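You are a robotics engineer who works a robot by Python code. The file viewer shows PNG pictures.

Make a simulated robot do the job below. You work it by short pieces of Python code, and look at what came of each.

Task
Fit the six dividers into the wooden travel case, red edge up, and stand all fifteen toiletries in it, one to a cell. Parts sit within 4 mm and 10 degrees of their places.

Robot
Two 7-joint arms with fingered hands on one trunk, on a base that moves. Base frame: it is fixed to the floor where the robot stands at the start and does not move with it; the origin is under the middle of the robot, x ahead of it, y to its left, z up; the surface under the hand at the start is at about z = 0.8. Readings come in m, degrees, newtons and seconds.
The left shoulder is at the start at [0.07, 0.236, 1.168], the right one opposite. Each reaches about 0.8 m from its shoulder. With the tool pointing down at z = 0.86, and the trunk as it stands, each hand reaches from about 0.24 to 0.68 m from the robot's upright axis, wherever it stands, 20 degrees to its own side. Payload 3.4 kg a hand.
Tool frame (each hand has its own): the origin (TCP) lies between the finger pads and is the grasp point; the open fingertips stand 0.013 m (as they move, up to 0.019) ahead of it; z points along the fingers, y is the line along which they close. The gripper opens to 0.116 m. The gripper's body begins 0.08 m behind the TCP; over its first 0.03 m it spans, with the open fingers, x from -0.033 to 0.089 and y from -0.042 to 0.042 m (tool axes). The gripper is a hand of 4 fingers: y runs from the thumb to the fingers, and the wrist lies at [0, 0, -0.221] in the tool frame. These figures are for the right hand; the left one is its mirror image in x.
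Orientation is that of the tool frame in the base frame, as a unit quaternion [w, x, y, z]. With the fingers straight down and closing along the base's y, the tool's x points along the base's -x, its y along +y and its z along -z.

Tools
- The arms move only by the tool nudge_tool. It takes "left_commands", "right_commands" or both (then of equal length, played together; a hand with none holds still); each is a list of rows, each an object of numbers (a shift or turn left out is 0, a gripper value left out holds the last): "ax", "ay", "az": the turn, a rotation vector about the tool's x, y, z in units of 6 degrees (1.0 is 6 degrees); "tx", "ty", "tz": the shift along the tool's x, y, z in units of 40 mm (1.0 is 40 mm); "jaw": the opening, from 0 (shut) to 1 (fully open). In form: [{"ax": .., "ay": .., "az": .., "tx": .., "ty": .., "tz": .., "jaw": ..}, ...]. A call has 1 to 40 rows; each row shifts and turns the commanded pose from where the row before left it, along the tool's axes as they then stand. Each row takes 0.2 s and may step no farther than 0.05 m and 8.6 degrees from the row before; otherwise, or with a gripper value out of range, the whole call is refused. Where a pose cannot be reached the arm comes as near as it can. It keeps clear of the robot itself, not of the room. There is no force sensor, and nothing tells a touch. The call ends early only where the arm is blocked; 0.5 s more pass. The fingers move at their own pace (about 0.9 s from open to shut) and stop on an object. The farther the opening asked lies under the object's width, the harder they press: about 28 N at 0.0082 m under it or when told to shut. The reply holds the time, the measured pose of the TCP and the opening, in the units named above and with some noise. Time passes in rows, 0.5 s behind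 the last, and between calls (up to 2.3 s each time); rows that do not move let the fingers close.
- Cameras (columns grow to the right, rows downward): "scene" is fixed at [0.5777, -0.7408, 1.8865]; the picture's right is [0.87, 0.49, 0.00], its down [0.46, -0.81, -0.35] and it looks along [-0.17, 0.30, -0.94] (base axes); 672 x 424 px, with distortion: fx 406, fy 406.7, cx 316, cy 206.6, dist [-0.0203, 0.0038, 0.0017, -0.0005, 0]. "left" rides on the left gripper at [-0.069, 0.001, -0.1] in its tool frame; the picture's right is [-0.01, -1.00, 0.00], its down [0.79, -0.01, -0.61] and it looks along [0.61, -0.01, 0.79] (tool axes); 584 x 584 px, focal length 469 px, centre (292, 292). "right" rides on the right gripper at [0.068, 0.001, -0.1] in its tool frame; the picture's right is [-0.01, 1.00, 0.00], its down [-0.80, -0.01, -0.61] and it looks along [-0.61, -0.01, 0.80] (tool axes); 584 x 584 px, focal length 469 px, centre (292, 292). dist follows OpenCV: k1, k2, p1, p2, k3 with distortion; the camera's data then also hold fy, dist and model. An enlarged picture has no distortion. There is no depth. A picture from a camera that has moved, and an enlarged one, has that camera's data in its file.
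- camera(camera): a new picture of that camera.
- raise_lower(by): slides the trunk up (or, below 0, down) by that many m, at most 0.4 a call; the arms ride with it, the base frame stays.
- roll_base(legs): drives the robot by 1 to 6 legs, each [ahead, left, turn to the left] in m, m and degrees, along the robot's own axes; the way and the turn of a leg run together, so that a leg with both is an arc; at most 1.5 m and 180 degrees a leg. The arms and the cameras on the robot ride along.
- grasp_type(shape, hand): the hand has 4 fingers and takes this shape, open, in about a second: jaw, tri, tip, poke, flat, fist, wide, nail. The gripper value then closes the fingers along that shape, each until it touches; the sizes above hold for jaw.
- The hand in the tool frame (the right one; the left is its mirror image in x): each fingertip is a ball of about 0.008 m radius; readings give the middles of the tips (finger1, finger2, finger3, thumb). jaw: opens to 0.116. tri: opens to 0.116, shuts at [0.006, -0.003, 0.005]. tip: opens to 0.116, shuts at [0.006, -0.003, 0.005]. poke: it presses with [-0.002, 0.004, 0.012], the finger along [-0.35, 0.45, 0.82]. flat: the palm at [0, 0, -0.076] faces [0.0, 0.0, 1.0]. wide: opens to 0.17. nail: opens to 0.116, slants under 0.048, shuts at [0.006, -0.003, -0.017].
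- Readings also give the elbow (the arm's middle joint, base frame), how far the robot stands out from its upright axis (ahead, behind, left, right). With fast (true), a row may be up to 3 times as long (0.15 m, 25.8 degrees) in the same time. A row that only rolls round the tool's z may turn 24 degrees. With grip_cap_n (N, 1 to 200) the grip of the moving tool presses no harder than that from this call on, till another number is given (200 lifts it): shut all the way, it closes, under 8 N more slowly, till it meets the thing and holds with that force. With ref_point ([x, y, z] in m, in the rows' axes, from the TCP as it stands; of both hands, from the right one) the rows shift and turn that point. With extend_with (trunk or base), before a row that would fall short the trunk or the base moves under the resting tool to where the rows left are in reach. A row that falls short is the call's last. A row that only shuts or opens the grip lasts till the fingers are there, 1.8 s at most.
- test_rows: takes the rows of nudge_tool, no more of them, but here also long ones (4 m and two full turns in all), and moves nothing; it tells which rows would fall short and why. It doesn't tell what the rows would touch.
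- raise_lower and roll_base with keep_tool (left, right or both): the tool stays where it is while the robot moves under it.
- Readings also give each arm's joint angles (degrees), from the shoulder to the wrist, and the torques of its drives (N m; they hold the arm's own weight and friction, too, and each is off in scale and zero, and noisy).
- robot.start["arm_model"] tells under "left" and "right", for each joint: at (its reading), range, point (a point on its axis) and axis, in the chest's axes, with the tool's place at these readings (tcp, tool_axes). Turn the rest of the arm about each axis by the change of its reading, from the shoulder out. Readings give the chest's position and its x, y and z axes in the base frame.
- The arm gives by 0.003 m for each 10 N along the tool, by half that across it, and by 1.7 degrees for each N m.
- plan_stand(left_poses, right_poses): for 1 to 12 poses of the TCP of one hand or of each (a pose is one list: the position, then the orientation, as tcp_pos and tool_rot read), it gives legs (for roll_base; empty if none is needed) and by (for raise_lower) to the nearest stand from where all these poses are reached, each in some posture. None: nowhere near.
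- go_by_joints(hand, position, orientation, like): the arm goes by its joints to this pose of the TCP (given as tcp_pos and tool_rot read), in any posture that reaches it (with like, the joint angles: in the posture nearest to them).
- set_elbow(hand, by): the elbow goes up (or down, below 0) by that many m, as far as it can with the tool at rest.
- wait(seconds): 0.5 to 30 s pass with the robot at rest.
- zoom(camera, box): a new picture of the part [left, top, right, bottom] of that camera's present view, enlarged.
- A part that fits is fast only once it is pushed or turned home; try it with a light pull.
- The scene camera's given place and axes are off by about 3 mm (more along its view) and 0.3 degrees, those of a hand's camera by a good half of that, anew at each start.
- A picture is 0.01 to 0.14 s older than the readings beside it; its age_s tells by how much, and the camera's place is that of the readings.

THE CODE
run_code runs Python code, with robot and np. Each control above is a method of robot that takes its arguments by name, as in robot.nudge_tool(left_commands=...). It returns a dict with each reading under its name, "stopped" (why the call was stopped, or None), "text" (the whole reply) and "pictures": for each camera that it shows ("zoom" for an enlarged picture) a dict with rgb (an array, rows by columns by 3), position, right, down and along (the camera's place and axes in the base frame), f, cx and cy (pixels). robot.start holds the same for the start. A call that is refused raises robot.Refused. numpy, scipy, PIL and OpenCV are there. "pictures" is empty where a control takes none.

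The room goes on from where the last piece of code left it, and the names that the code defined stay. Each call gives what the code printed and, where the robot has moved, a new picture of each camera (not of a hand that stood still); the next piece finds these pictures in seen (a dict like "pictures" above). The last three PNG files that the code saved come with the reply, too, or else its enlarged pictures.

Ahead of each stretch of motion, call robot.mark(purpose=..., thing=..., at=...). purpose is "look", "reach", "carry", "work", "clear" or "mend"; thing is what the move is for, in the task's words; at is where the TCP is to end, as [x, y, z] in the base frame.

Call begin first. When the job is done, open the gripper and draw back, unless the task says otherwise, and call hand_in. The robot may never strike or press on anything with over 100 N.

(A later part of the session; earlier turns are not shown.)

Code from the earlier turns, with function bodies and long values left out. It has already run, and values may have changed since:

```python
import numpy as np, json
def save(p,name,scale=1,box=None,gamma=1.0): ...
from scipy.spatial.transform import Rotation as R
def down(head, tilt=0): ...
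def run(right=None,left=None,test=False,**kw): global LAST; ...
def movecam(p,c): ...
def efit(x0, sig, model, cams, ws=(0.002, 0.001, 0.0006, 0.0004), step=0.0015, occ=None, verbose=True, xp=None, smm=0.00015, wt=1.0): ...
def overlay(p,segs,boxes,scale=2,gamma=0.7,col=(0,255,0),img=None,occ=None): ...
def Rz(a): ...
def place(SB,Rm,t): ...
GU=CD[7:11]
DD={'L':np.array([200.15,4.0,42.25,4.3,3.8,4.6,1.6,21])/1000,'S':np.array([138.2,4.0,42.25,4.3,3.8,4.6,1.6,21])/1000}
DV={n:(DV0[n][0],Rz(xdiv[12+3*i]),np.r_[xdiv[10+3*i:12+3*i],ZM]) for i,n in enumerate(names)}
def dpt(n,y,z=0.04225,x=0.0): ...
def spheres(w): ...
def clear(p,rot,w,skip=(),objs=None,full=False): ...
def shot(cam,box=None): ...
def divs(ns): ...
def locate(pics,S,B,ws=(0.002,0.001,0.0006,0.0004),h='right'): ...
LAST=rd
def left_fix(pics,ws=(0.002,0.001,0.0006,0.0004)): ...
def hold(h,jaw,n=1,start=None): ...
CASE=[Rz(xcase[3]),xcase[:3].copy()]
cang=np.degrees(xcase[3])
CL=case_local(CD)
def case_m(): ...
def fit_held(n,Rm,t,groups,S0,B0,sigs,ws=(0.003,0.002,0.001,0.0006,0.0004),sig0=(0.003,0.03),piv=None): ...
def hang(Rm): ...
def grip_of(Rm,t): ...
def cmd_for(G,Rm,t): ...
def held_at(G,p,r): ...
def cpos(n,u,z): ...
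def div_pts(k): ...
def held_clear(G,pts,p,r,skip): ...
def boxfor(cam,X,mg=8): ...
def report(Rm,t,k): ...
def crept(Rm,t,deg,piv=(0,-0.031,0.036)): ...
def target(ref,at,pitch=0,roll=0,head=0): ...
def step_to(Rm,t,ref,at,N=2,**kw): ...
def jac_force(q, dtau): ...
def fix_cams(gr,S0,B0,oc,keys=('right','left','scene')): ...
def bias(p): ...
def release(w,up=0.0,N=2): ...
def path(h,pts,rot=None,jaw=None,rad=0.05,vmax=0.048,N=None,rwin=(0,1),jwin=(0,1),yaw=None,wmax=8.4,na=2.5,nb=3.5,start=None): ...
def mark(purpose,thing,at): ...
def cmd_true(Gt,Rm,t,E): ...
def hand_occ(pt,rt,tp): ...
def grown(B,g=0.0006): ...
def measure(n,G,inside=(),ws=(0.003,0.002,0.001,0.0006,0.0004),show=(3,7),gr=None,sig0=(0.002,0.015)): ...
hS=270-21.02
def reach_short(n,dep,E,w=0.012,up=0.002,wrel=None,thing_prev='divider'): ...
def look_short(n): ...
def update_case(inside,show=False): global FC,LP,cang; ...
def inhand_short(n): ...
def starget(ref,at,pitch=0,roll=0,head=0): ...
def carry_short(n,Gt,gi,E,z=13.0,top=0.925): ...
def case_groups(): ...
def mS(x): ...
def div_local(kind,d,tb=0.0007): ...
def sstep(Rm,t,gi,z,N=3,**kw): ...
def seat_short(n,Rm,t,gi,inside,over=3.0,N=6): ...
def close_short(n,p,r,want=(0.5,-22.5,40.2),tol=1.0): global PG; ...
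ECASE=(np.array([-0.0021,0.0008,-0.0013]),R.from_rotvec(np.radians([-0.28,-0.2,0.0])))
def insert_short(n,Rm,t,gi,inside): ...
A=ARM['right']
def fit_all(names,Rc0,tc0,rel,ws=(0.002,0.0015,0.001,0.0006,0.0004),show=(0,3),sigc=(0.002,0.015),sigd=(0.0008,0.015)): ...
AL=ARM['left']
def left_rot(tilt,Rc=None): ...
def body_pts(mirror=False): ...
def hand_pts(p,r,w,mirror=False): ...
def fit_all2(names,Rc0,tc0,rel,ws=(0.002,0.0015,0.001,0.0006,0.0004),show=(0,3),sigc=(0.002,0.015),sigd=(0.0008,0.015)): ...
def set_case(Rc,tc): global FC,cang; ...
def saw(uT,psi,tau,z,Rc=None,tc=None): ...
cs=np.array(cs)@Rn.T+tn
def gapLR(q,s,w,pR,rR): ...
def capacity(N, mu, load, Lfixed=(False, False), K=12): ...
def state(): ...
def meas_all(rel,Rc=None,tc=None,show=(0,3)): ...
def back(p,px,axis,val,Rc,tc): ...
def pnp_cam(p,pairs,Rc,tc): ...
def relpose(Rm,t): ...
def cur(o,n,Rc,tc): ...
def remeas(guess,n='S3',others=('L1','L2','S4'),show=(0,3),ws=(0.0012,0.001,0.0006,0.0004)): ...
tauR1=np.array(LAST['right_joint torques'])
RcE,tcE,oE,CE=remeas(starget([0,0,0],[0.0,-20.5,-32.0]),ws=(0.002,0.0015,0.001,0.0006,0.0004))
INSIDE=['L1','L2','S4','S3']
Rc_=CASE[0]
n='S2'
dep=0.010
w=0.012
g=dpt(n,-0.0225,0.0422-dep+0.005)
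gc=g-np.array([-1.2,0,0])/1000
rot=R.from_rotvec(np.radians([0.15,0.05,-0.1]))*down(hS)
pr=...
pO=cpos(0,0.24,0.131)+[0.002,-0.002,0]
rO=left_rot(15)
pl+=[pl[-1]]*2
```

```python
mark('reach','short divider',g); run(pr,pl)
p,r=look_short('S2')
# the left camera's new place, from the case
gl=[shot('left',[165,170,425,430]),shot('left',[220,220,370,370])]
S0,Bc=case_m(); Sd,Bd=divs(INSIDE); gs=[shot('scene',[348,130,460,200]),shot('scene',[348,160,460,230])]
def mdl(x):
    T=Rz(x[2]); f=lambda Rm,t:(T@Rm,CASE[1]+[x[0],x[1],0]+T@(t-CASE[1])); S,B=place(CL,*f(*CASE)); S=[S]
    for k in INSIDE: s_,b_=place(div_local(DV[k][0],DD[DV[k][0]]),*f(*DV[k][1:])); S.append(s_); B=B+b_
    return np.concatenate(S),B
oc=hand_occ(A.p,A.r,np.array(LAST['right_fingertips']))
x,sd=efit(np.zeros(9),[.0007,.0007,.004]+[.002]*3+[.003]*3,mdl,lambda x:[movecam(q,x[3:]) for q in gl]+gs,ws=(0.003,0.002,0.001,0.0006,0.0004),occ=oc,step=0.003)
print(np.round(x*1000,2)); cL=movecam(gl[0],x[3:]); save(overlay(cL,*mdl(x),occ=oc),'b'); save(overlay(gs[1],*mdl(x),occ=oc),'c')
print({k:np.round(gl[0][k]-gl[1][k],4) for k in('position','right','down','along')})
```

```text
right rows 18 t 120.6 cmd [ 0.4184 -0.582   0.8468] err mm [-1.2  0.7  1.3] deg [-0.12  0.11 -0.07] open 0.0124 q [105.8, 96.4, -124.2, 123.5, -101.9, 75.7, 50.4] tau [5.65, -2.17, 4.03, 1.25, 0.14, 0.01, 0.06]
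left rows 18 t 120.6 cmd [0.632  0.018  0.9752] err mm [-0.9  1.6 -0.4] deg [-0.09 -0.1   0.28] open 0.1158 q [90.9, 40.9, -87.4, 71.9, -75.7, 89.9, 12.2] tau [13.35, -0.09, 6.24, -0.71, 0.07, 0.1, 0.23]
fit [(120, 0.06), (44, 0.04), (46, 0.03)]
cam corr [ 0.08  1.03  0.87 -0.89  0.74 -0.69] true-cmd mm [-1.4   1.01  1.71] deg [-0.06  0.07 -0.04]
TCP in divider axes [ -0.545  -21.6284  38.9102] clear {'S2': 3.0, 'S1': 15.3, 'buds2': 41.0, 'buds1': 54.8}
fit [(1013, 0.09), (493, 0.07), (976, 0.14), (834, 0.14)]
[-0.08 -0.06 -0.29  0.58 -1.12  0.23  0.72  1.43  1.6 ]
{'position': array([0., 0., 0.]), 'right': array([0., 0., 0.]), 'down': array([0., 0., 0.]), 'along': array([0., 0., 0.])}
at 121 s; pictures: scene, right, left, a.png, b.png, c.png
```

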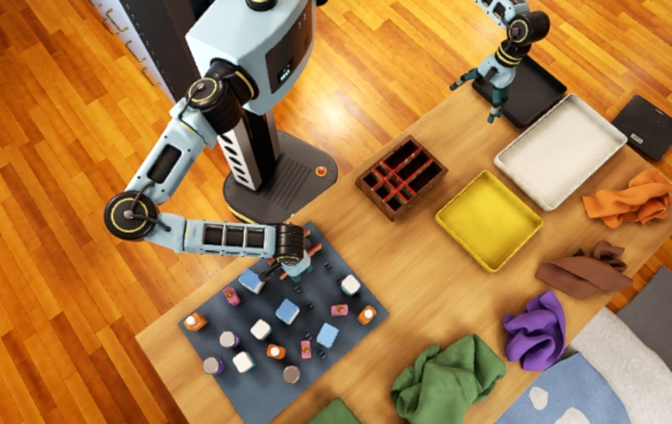

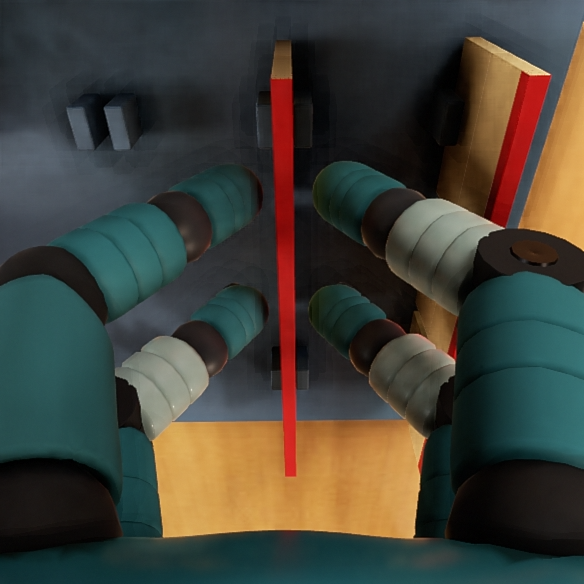

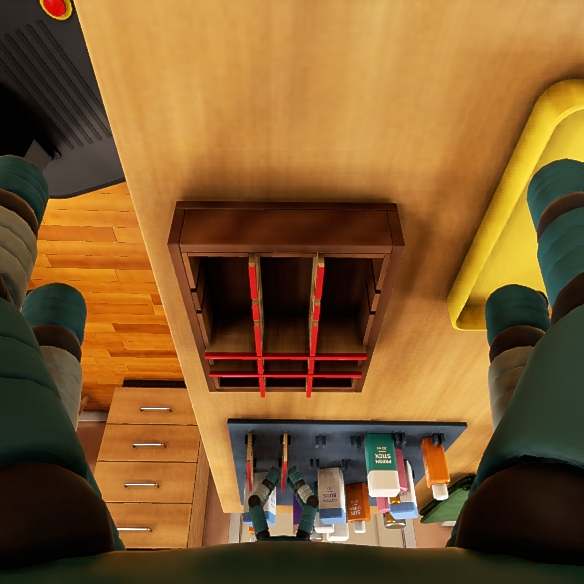

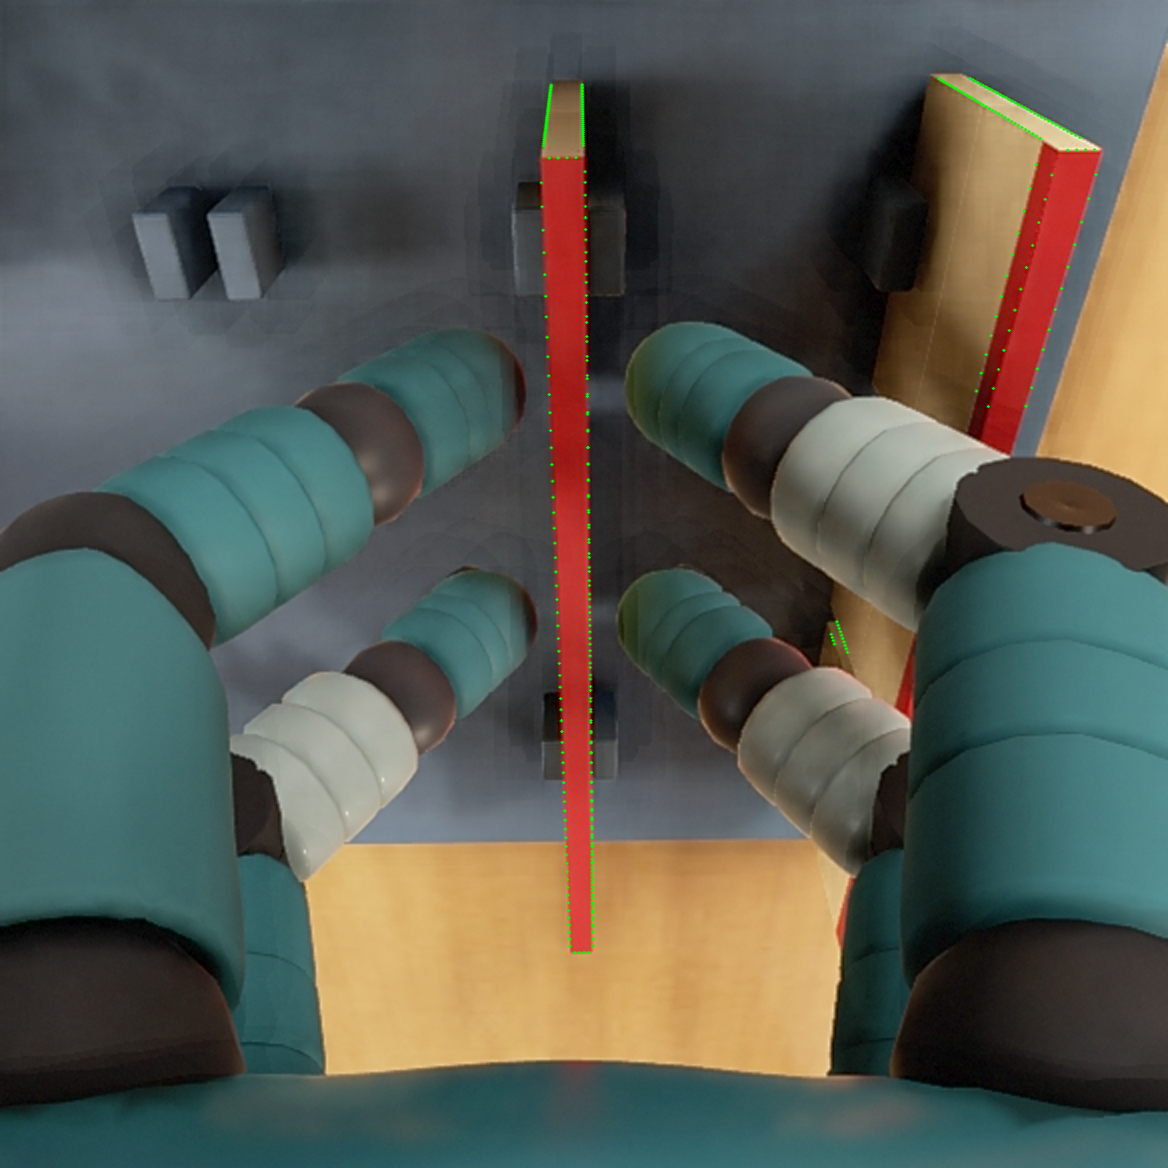

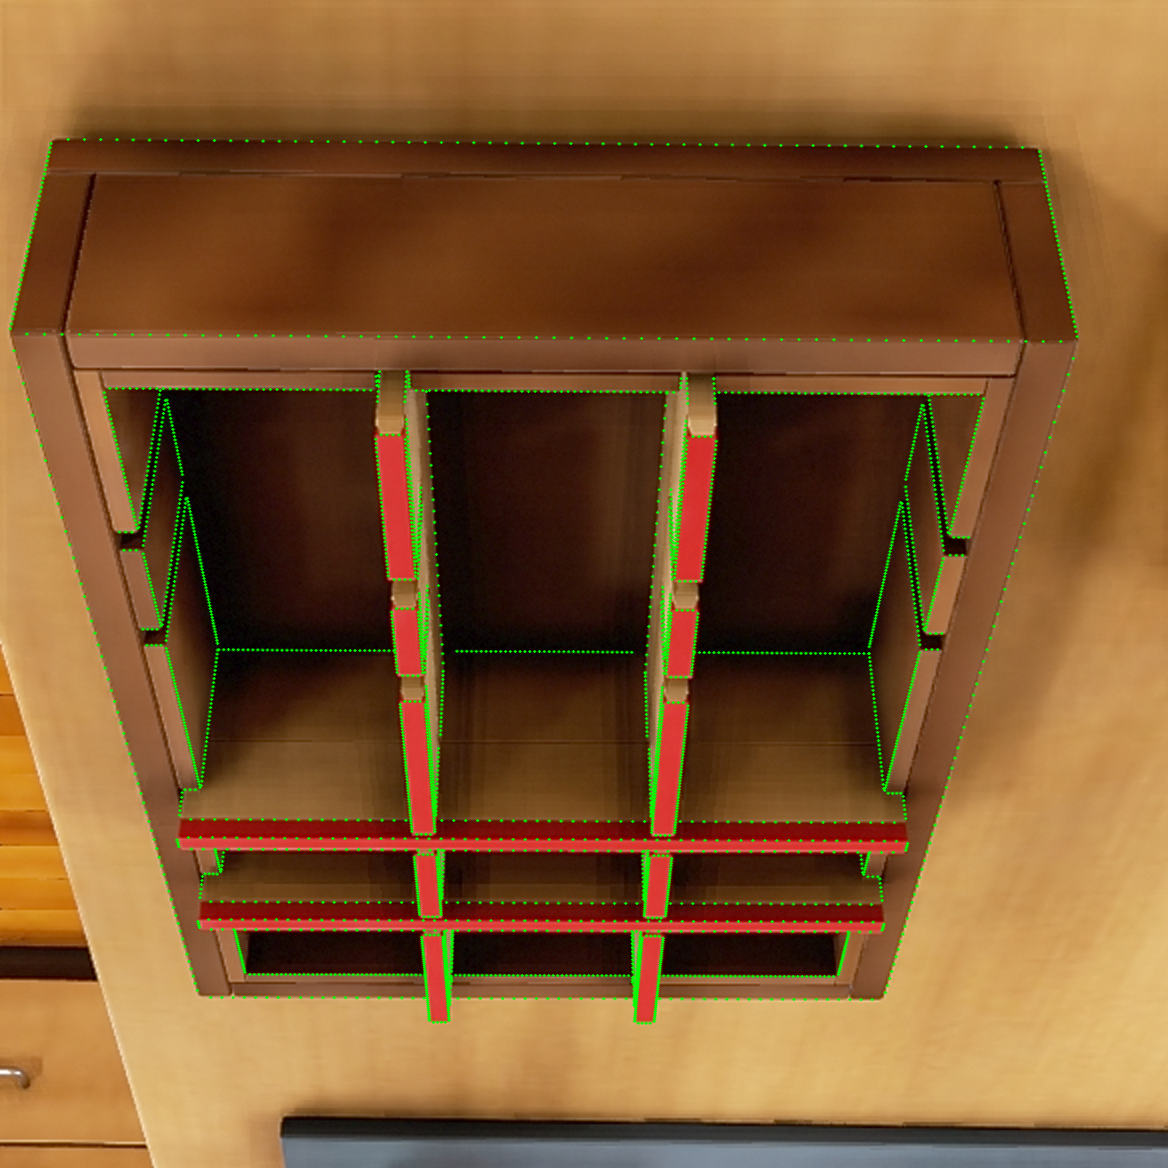

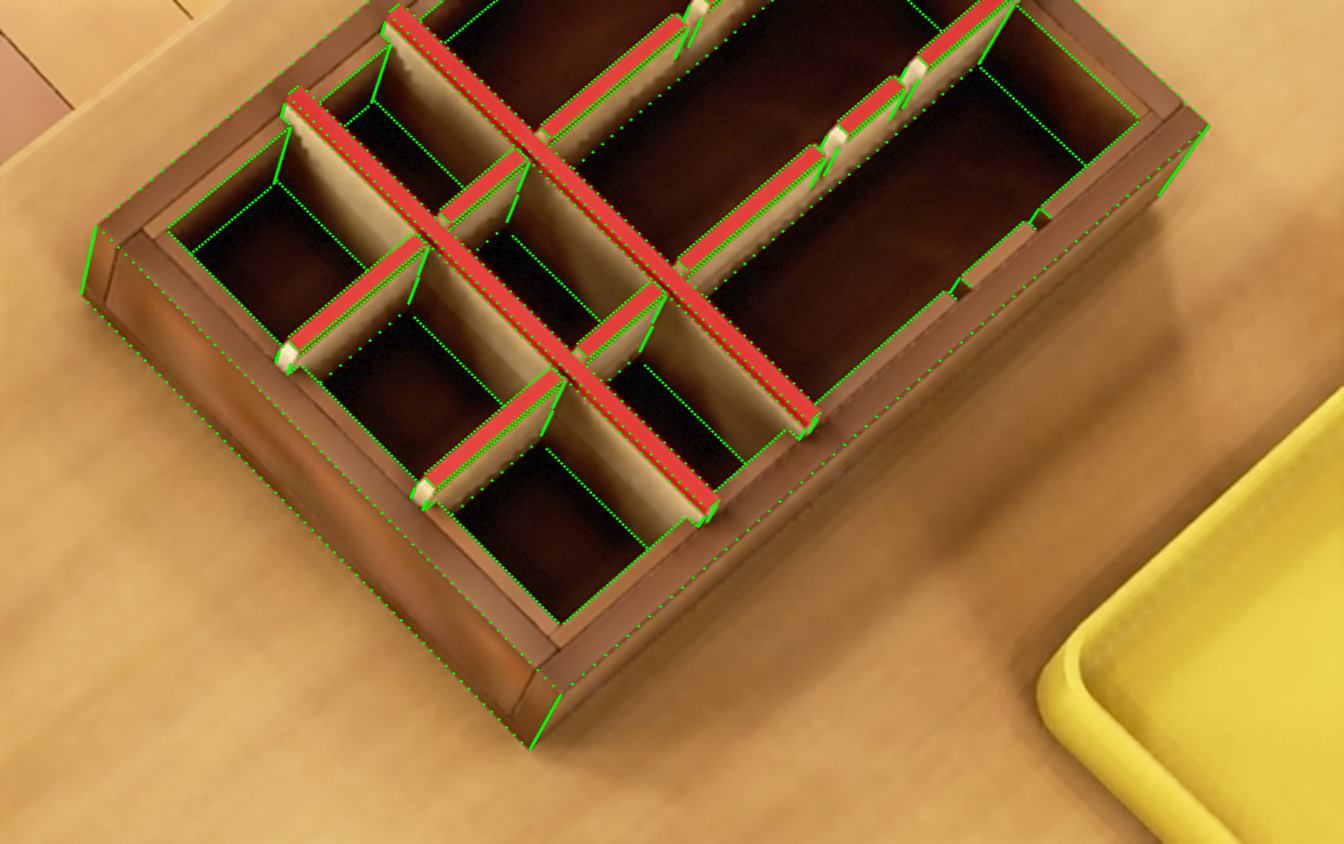

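```python
LP={k:cL[k] for k in('position','right','down','along')}
set_case(Rz(x[2])@CASE[0],CASE[1]+[x[0],x[1],0])
Gt=close_short('S2',p,r,want=(0.3,-22.5,38.9))
G=carry_short('S2',Gt,1,ECASE,z=14.5,top=0.915)
R1,t1,C1,M1,oc1=measure('S2',G,inside=INSIDE,show=(0,3),sig0=(0.002,0.03))
```

```text
case [ 0.5508 -0.2066  0.8442] -19.24892750846726
right rows 1 t 121.9 cmd [ 0.4184 -0.582   0.8468] err mm [-0.4 -0.2 -0.8] deg [-0.03  0.17 -0.07] open 0.002 q [105.8, 96.4, -124.2, 123.4, -101.8, 75.6, 50.2] tau [4.81, -2.17, 4.22, 0.61, -0.05, -0.13, 0.0]
fit [(105, 0.05), (36, 0.03), (24, 0.04), (212, 0.17), (34, 0.03)]
sd [0.13 0.17 0.26 2.65 3.3  1.23] cams [[-0.12, -0.58, -0.11, 0.33, -0.05, 0.58], [-0.0, -0.31, -0.05, 0.62, 0.25, 0.13], [-0.03, -0.01, 0.0, 0.01, -0.03, 0.0]]
 in hand [-21.37  -0.6   38.05] [179.54   0.34 -90.41]
18 [(20.8, 'L2'), (9.9, 'L2'), (5.6, 'L2')]
right rows 18 t 126.7 cmd [ 0.5839 -0.1844  0.8979] err mm [-1.5  1.4 -0.7] deg [-0.43  0.12  0.21] open 0.002 q [94.5, 8.1, -105.4, 72.6, -80.8, 77.8, -7.6] tau [17.87, -0.07, 3.89, -0.59, -0.02, -0.16, 0.08]
  left [-0.48 -1.11 -0.88 -0.72  0.78 -0.65]  scene [ 0.01  0.02 -0.05 -0.01  0.03 -0.04]
fit [(174, 0.06), (91, 0.06), (25, 0.06), (525, 0.07), (317, 0.07), (259, 0.06), (166, 0.17), (219, 0.12)]
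sd [0.08 0.05 0.06 1.18 2.35 1.08] cams [[-0.02, -0.08, 0.18, 0.06, -0.17, -0.37], [-0.0, -0.01, -0.02, -0.03, 0.01, -0.01], [-0.0, 0.0, -0.0, 0.0, -0.0, -0.0]]
 end +1 bottom (n,u,z) [-67.8   32.72  15.5 ] top [-67.78  32.16  57.49]
 end -1 bottom (n,u,z) [70.4  33.04 15.43] top [70.42 32.49 57.42]
 pitch, roll, heading in case [ 0.03  0.76 90.13]
 true-cmd [-1.15  0.44 -0.67] [-0.33  0.07  0.16]
 in hand [-20.94  -1.16  37.8 ] [179.33   1.23 -90.4 ]
at 127 s; pictures: scene, right, a.png, b.png
```

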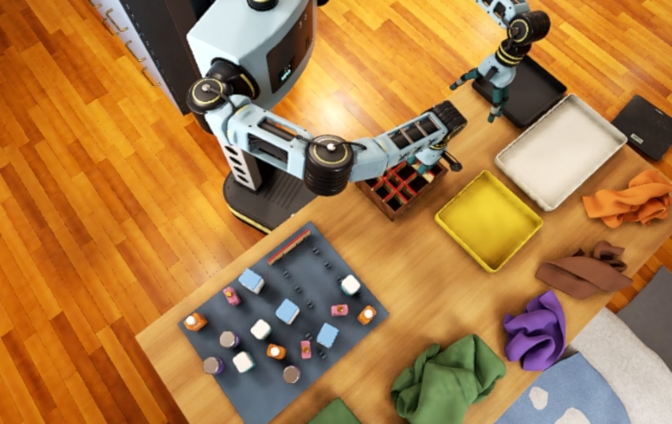

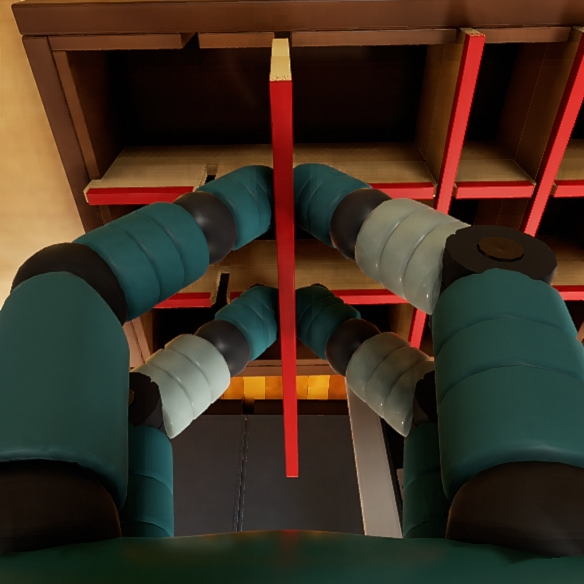

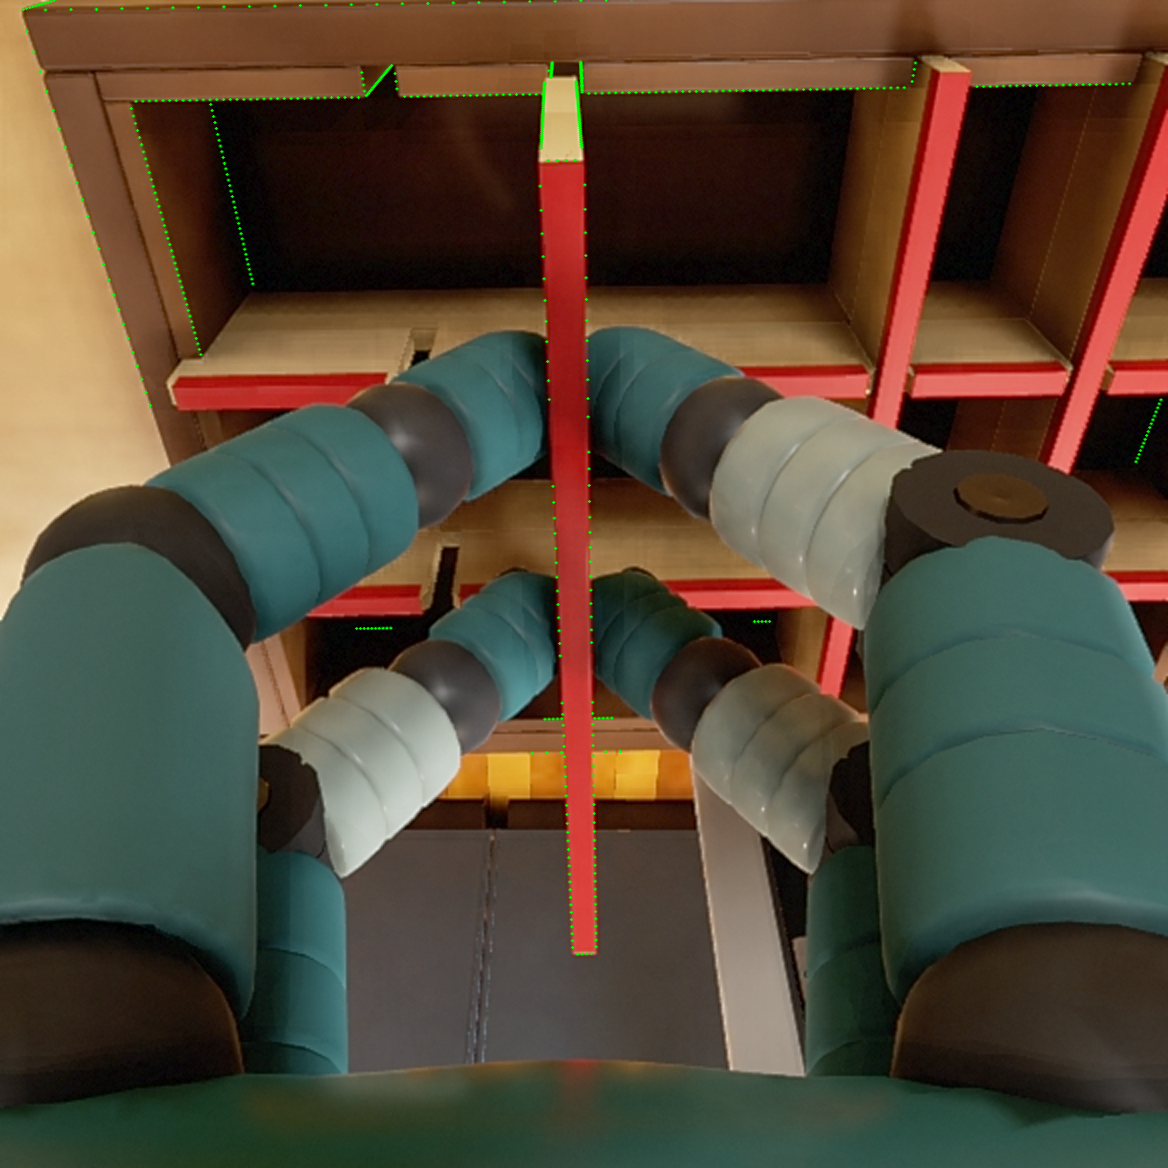

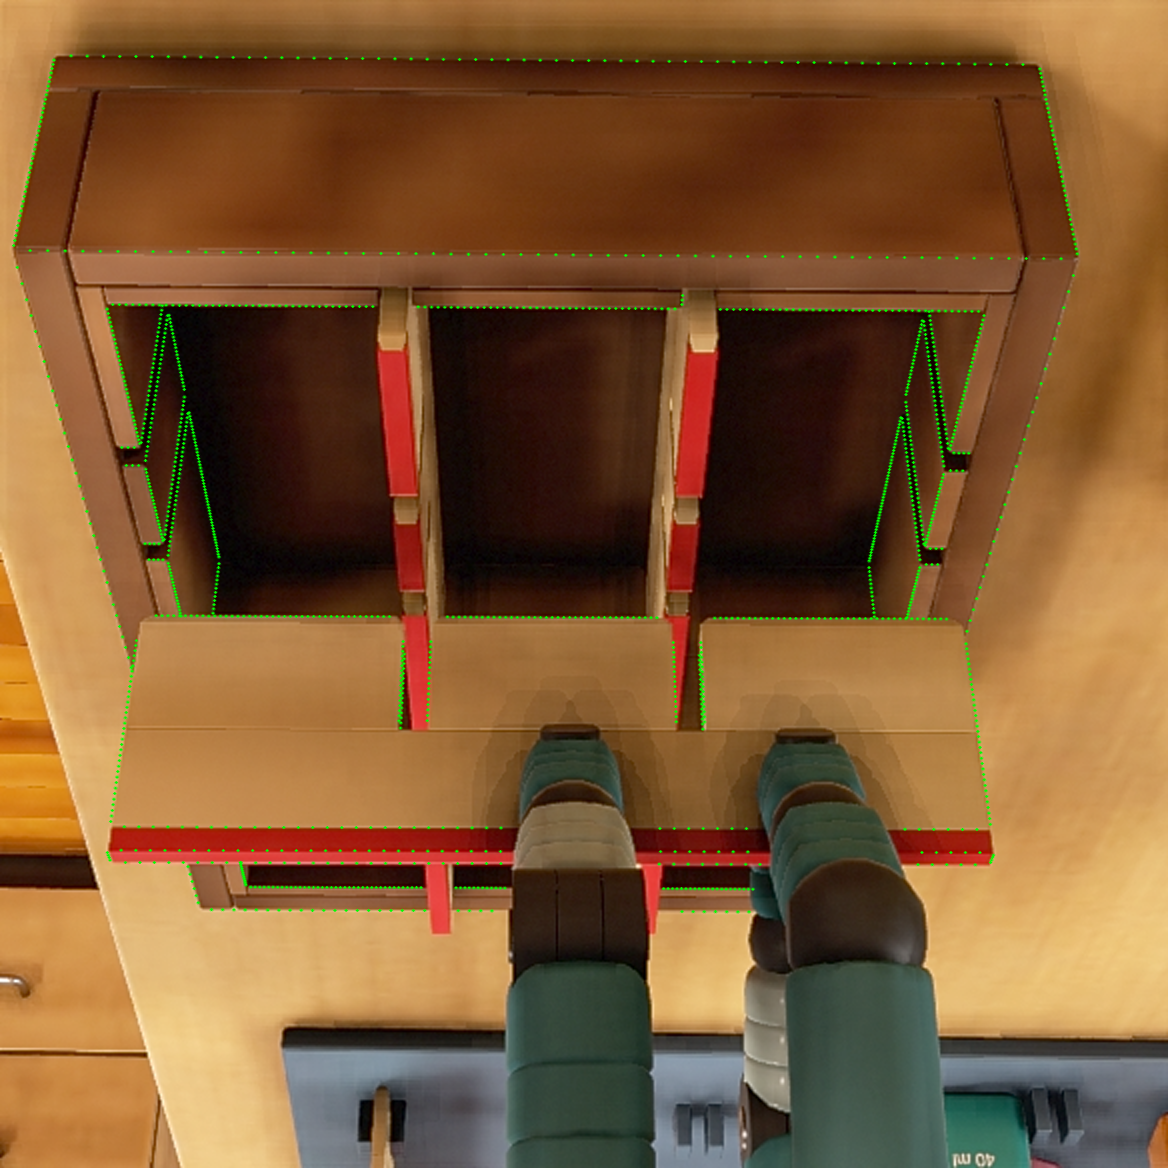

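```python
mark('carry','short divider',A.p+[0,0,-0.0125]); G=sstep(R1,t1,1,3.0,N=3)
R1,t1,C1,M1,oc1=measure('S2',G,inside=INSIDE,show=(3,),sig0=(0.0015,0.015))
```

```text
step [ -1.22   0.5  -12.44] [-0.73  0.22 -0.13]
right rows 3 t 127.7 cmd [ 0.5827 -0.1839  0.8854] err mm [-1.2  0.8 -2.5] deg [-0.36  0.13  0.35] open 0.0023 q [93.3, 7.2, -106.2, 71.7, -81.4, 77.4, -7.4] tau [17.51, -0.8, 4.09, -0.64, 0.01, -0.12, 0.05]
  left [-0.48 -1.14 -0.91 -0.66  0.77 -0.5 ]  scene [ 0.02  0.03 -0.03 -0.02  0.04 -0.02]
fit [(182, 0.06), (92, 0.04), (32, 0.07), (506, 0.08), (303, 0.06), (237, 0.06), (153, 0.19), (201, 0.12)]
sd [0.08 0.05 0.07 1.26 2.26 1.08] cams [[0.05, -0.02, 0.03, 0.0, -0.12, -0.55], [-0.0, -0.01, -0.03, -0.03, 0.01, -0.01], [-0.0, -0.0, -0.0, 0.01, -0.0, -0.0]]
 end +1 bottom (n,u,z) [-69.82  32.33   3.35] top [-69.75  32.4   45.35]
 end -1 bottom (n,u,z) [68.38 32.45  3.14] top [68.45 32.51 45.14]
 pitch, roll, heading in case [ 0.09 -0.09 90.05]
 true-cmd [-1.83  0.62 -0.41] [-0.36  0.12  0.25]
 in hand [-20.94  -1.17  37.83] [179.39   1.19 -90.35]
at 128 s; pictures: scene, right, a.png
```

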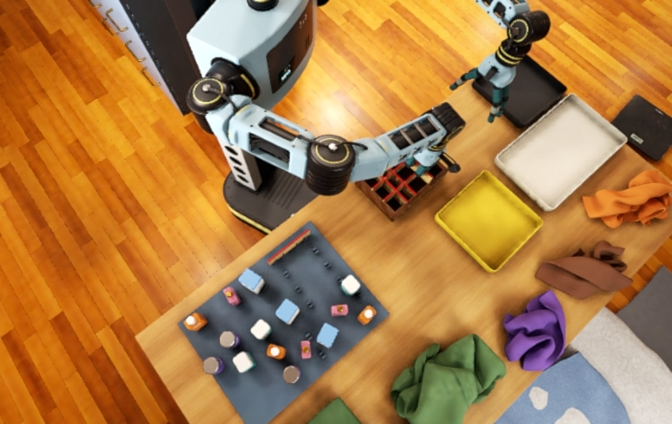

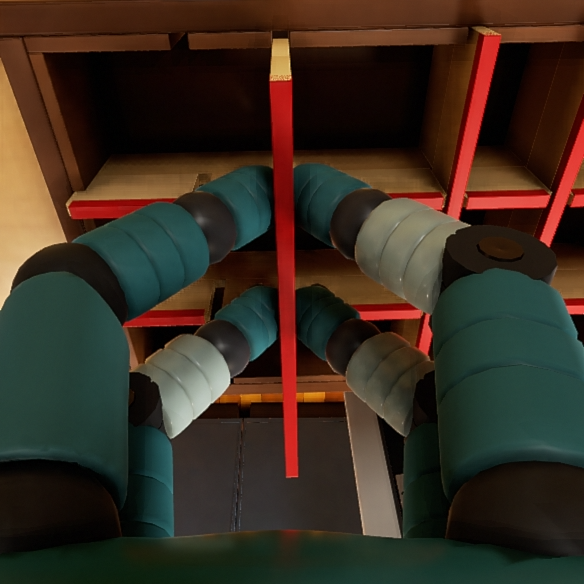

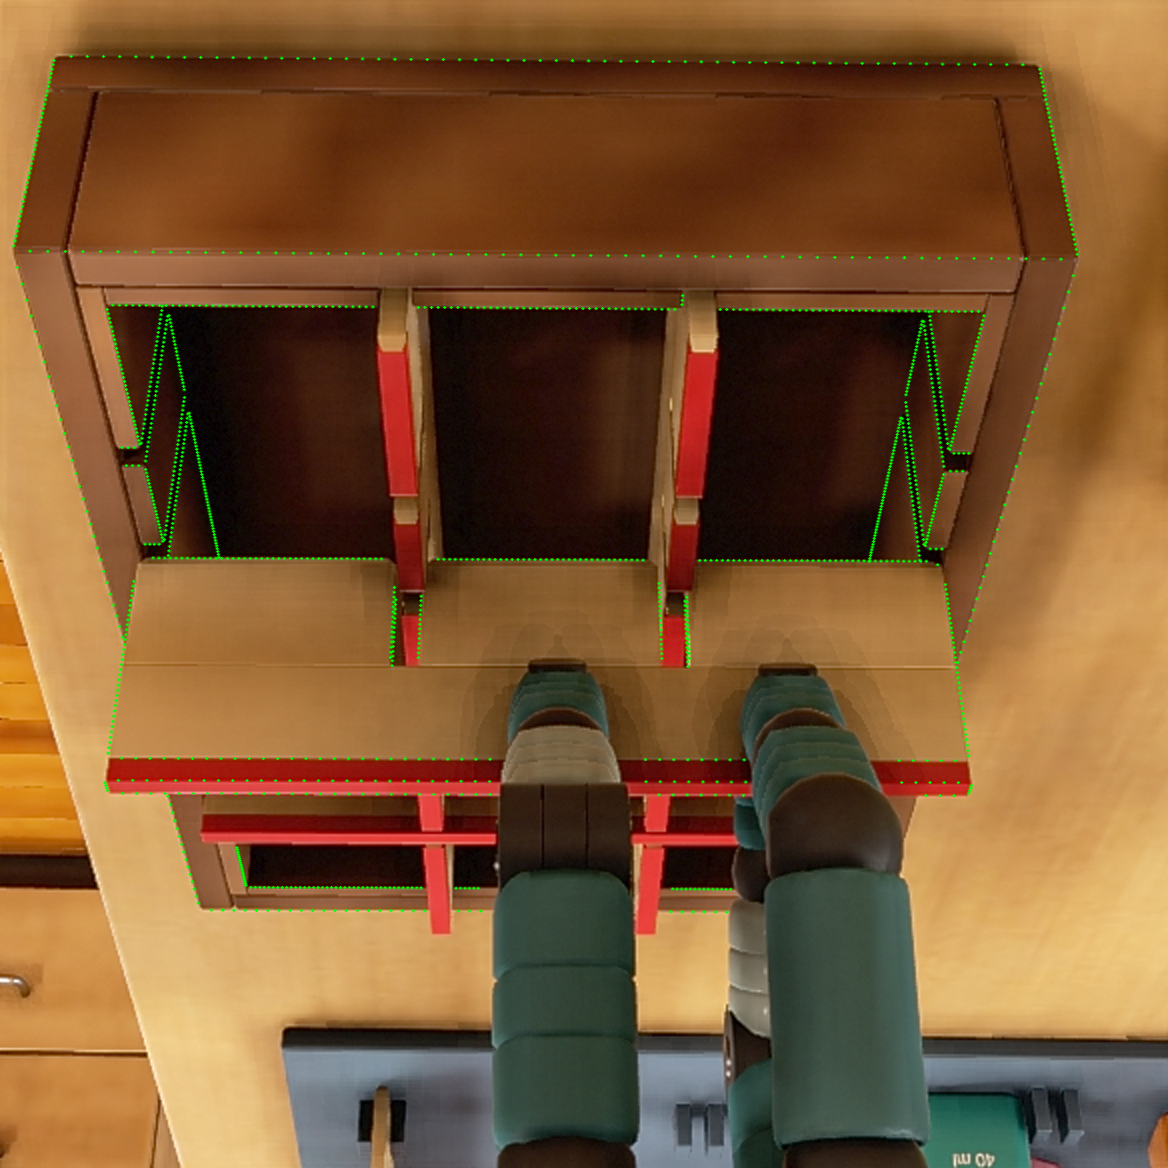

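```python
tauR1=np.array(LAST['right_joint torques'])
mark('carry','short divider',A.p+[0,0,-0.009]); G=step_to(R1,t1,[0,0,0],[-0.1,32.5,-5.5],N=3,head=90)
print('force',jac_force(LAST['right_joint angles'],np.array(LAST['right_joint torques'])-tauR1))
R1,t1,C1,M1,oc1=measure('S2',G,inside=INSIDE,show=(3,),sig0=(0.0015,0.015))
```

```text
step [ 0.54 -0.16 -8.71] [ 0.06 -0.11 -0.05]
right rows 3 t 128.8 cmd [ 0.5833 -0.184   0.8767] err mm [-1.1 -0.5 -0.7] deg [-0.41  0.25  0.4 ] open 0.0023 q [92.5, 7.0, -106.6, 71.1, -81.8, 76.7, -7.7] tau [17.73, -0.94, 3.98, -1.22, 0.02, -0.04, -0.03]
force [-0.1738  0.4129 -0.336 ]
  left [-0.64 -1.27 -0.97 -0.85  0.9  -0.63]  scene [ 0.01  0.03 -0.01 -0.02  0.03 -0.02]
fit [(180, 0.05), (80, 0.04), (38, 0.06), (468, 0.08), (279, 0.07), (215, 0.06), (138, 0.19), (196, 0.11)]
sd [0.08 0.06 0.07 1.29 2.21 1.06] cams [[-0.01, -0.02, 0.04, -0.03, 0.01, -0.43], [-0.01, -0.01, -0.03, -0.02, 0.01, -0.0], [0.0, -0.0, -0.0, 0.0, 0.0, -0.0]]
 end +1 bottom (n,u,z) [-68.7   32.13  -4.42] top [-68.62  32.18  37.58]
 end -1 bottom (n,u,z) [69.5  32.15 -4.68] top [69.58 32.2  37.32]
 pitch, roll, heading in case [ 0.11 -0.07 90.01]
 true-cmd [-1.41  0.07  0.37] [-0.4   0.15  0.31]
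 in hand [-21.    -1.24  37.67] [179.48   1.17 -90.31]
at 129 s; pictures: scene, right, a.png
```

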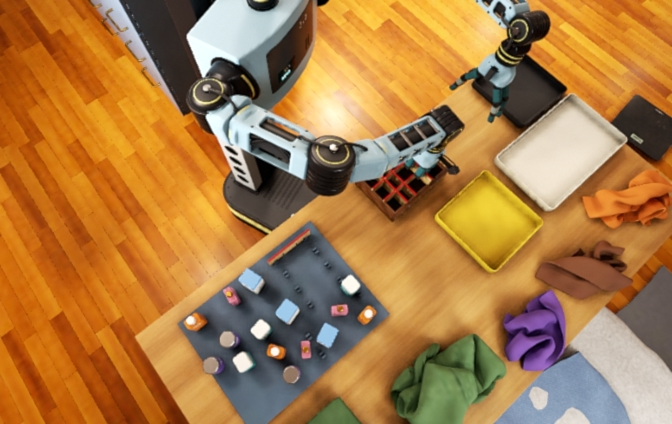

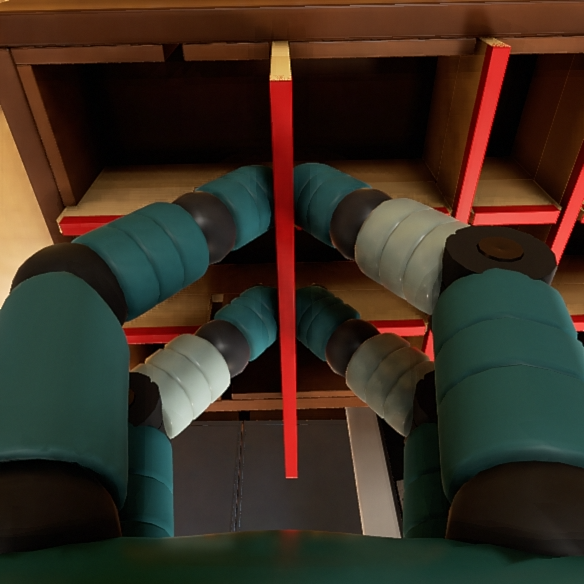

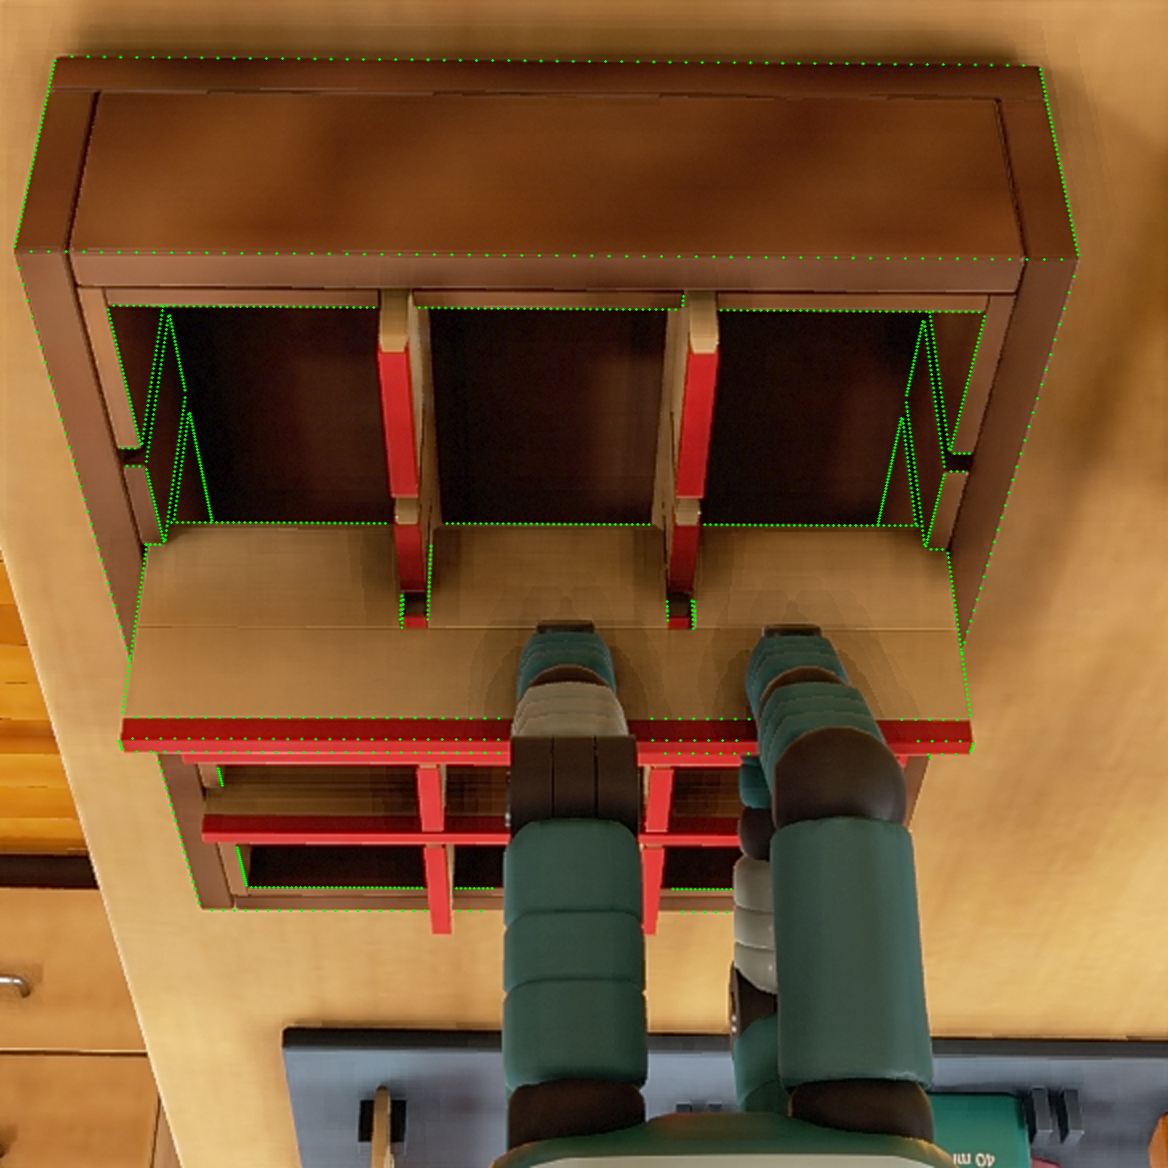

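```python
def seat_short(n,Rm,t,gi,inside,over=2.5,N=6):
    tau0=np.array(LAST['right_joint torques'])
    step_to(Rm,t,[0,0,0],[0.1,GU[gi]*1000,-32.2-over],N=N,head=90)
    print('force on hand',jac_force(LAST['right_joint angles'],np.array(LAST['right_joint torques'])-tau0))
    Rm,t,C,M,oc=measure(n,grip_of(*starget([0,0,0],[0,GU[gi]*1000,-32.2-min(over,-0.2)])),inside=inside,ws=(0.0015,0.001,0.0006,0.0004),show=(3,))
    DV[n]=('S',Rm,t); return Rm,t
mark('work','short divider',A.p+[0,0,-0.028]); R1,t1=seat_short('S2',R1,t1,1,INSIDE)
```

```text
step [ -0.25   0.42 -30.1 ] [ 0.03 -0.13 -0.01]
right rows 6 t 130.3 cmd [ 0.583  -0.1836  0.8466] err mm [0.1 0.  1.6] deg [-0.18 -0.14  0.4 ] open 0.0024 q [89.6, 6.2, -108.1, 69.6, -83.8, 73.8, -7.7] tau [13.75, -0.98, 2.52, 0.58, 0.55, -0.18, 0.05]
force on hand [ 2.2622 -1.4579  7.1236]
  left [-0.82 -0.73 -0.65 -0.61  1.13 -0.37]  scene [ 0.01  0.02 -0.   -0.02  0.02 -0.01]
fit [(168, 0.05), (45, 0.03), (77, 0.05), (409, 0.09), (242, 0.07), (181, 0.06), (105, 0.17), (170, 0.13)]
sd [0.06 0.07 0.08 1.48 2.66 1.15] cams [[0.11, 0.06, -0.11, 0.24, -0.11, 0.28], [-0.01, -0.01, -0.01, -0.01, 0.02, 0.0], [-0.0, 0.0, 0.0, -0.0, -0.0, -0.0]]
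 end +1 bottom (n,u,z) [-69.11  32.68 -32.05] top [-69.08  32.58   9.95]
 end -1 bottom (n,u,z) [ 69.09  32.87 -32.17] top [69.12 32.77  9.83]
 pitch, roll, heading in case [ 0.05  0.14 90.08]
 true-cmd [-1.51  0.29  2.61] [-0.19 -0.12  0.3 ]
 in hand [-21.07  -1.14  37.26] [179.72   1.02 -90.39]
at 130 s; pictures: scene, right, a.png
```

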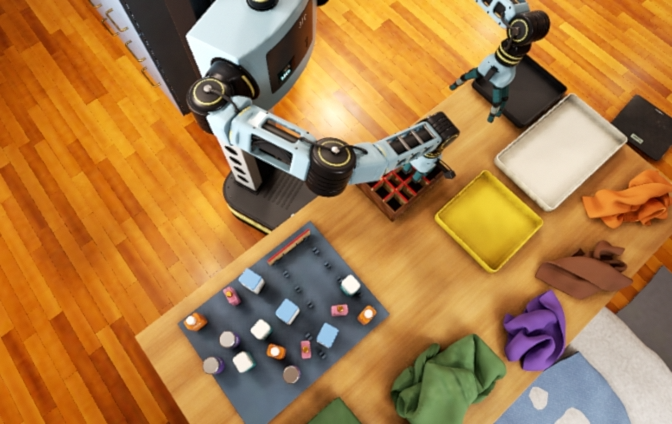

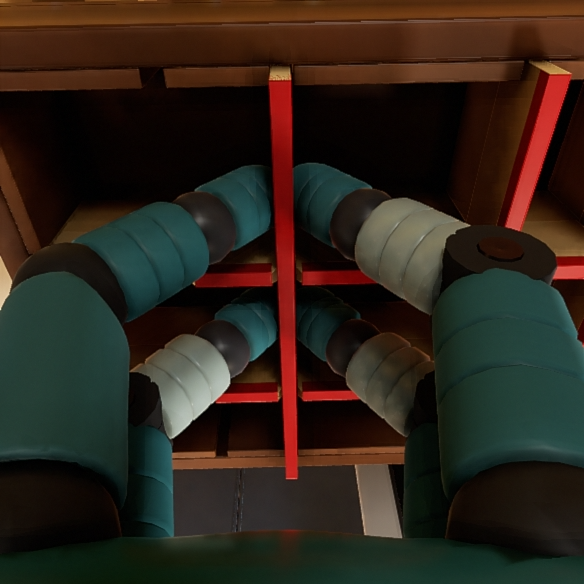

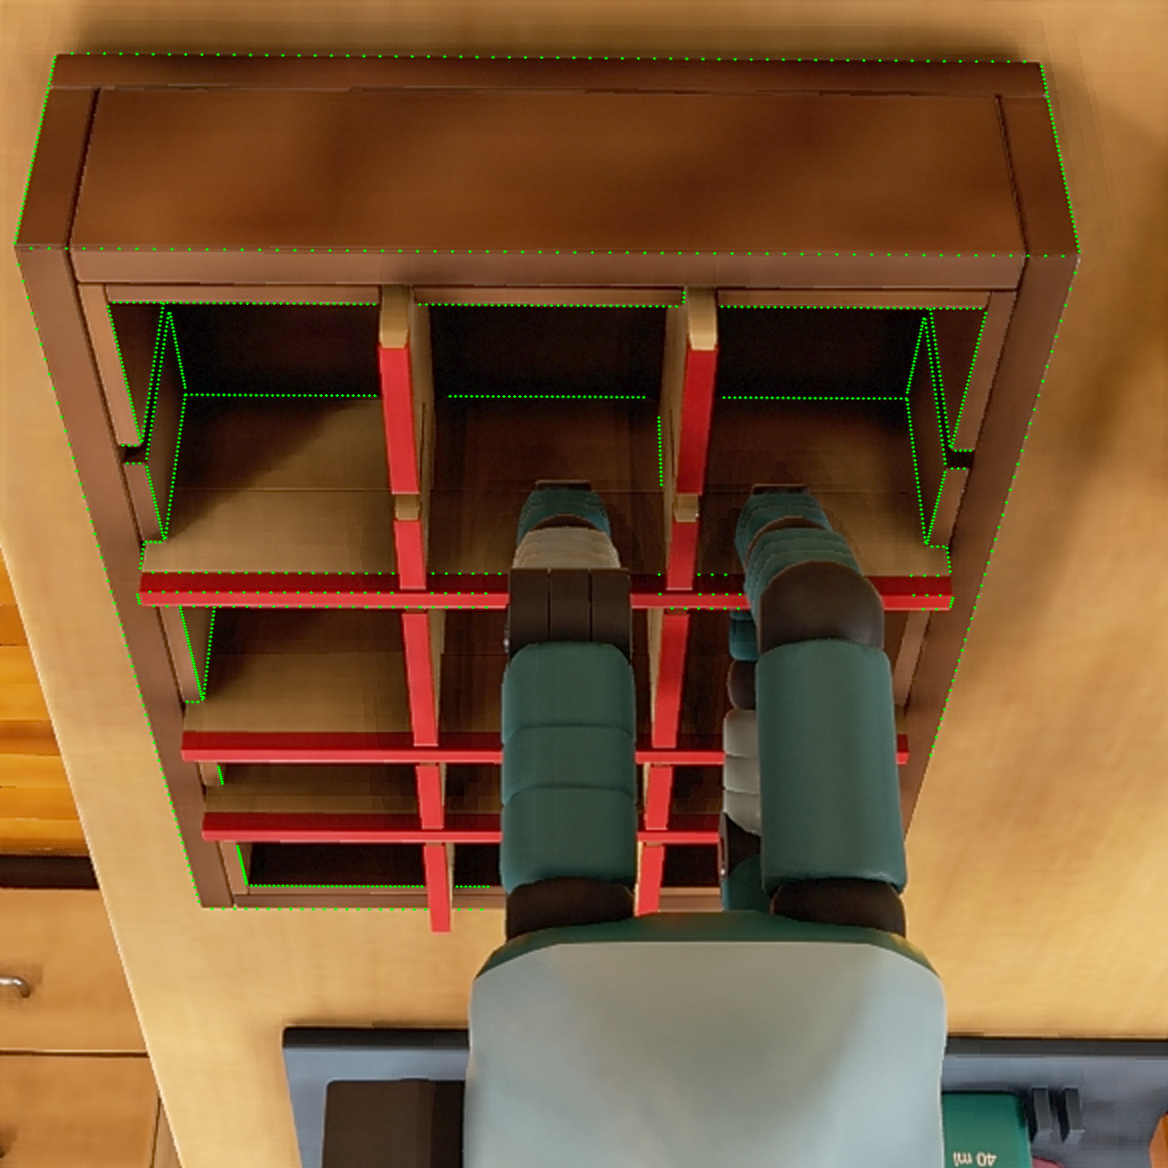

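```python
INSIDE=['L1','L2','S4','S3','S2']
for d in(5,6,7):
    q=cpos(0.0225,0.0595,0.010-d/1000+0.005); s=down(cang)
    print(d,[clear(q,s,w_,objs=['S2'],full=True) for w_ in(0.0,0.006,0.008,0.010)])
p,r=reach_short('S1',0.0062,[-1.2,0.8,1.2],w=0.012,up=0,thing_prev='short divider')
```

```text
5 [{'S2': 2.8}, {'S2': 0.5}, {'S2': -0.2}, {'S2': -0.9}]
6 [{'S2': 2.0}, {'S2': -0.0}, {'S2': -0.8}, {'S2': -1.5}]
7 [{'S2': 1.2}, {'S2': -0.5}, {'S2': -1.3}, {'S2': -2.0}]
18 [3.2, 19.1, 35.8, 37.7, 37.7, 37.7, 40.5, 57.0, 83.6, 61.6, 43.5, 40.9, 41.1, 38.8, 23.8, 7.3, 3.7, 3.8]
right rows 1 t 131.7 cmd [ 0.583  -0.1836  0.8466] err mm [-1.1 -0.3 -1.2] deg [-0.3  -0.12  0.39] open 0.0129 q [89.5, 6.2, -108.2, 69.7, -83.9, 73.6, -7.6] tau [18.22, -0.76, 3.9, -0.43, 0.1, -0.11, 0.03]
right rows 18 t 136.6 cmd [ 0.3717 -0.565   0.8494] err mm [-1.5 -1.  -0.3] deg [-0.06  0.01  0.34] open 0.013 q [102.4, 106.1, -122.3, 134.1, -107.0, 77.8, 51.8] tau [2.56, -2.35, 3.72, 1.83, 0.16, 0.02, 0.05]
fit [(74, 0.06), (38, 0.05), (45, 0.04)]
cam corr [-0.5  -0.23  0.48  0.05  0.01  0.17] true-cmd mm [-1.93 -1.89 -0.1 ] deg [-0.06 -0.07  0.27]
TCP in divider axes [  0.2781 -25.2717  39.7014] clear {'S1': 3.6, 'buds1': 50.6, 'buds2': 71.7, 'stick3': 122.2}
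at 137 s; pictures: scene, right, a.png
```

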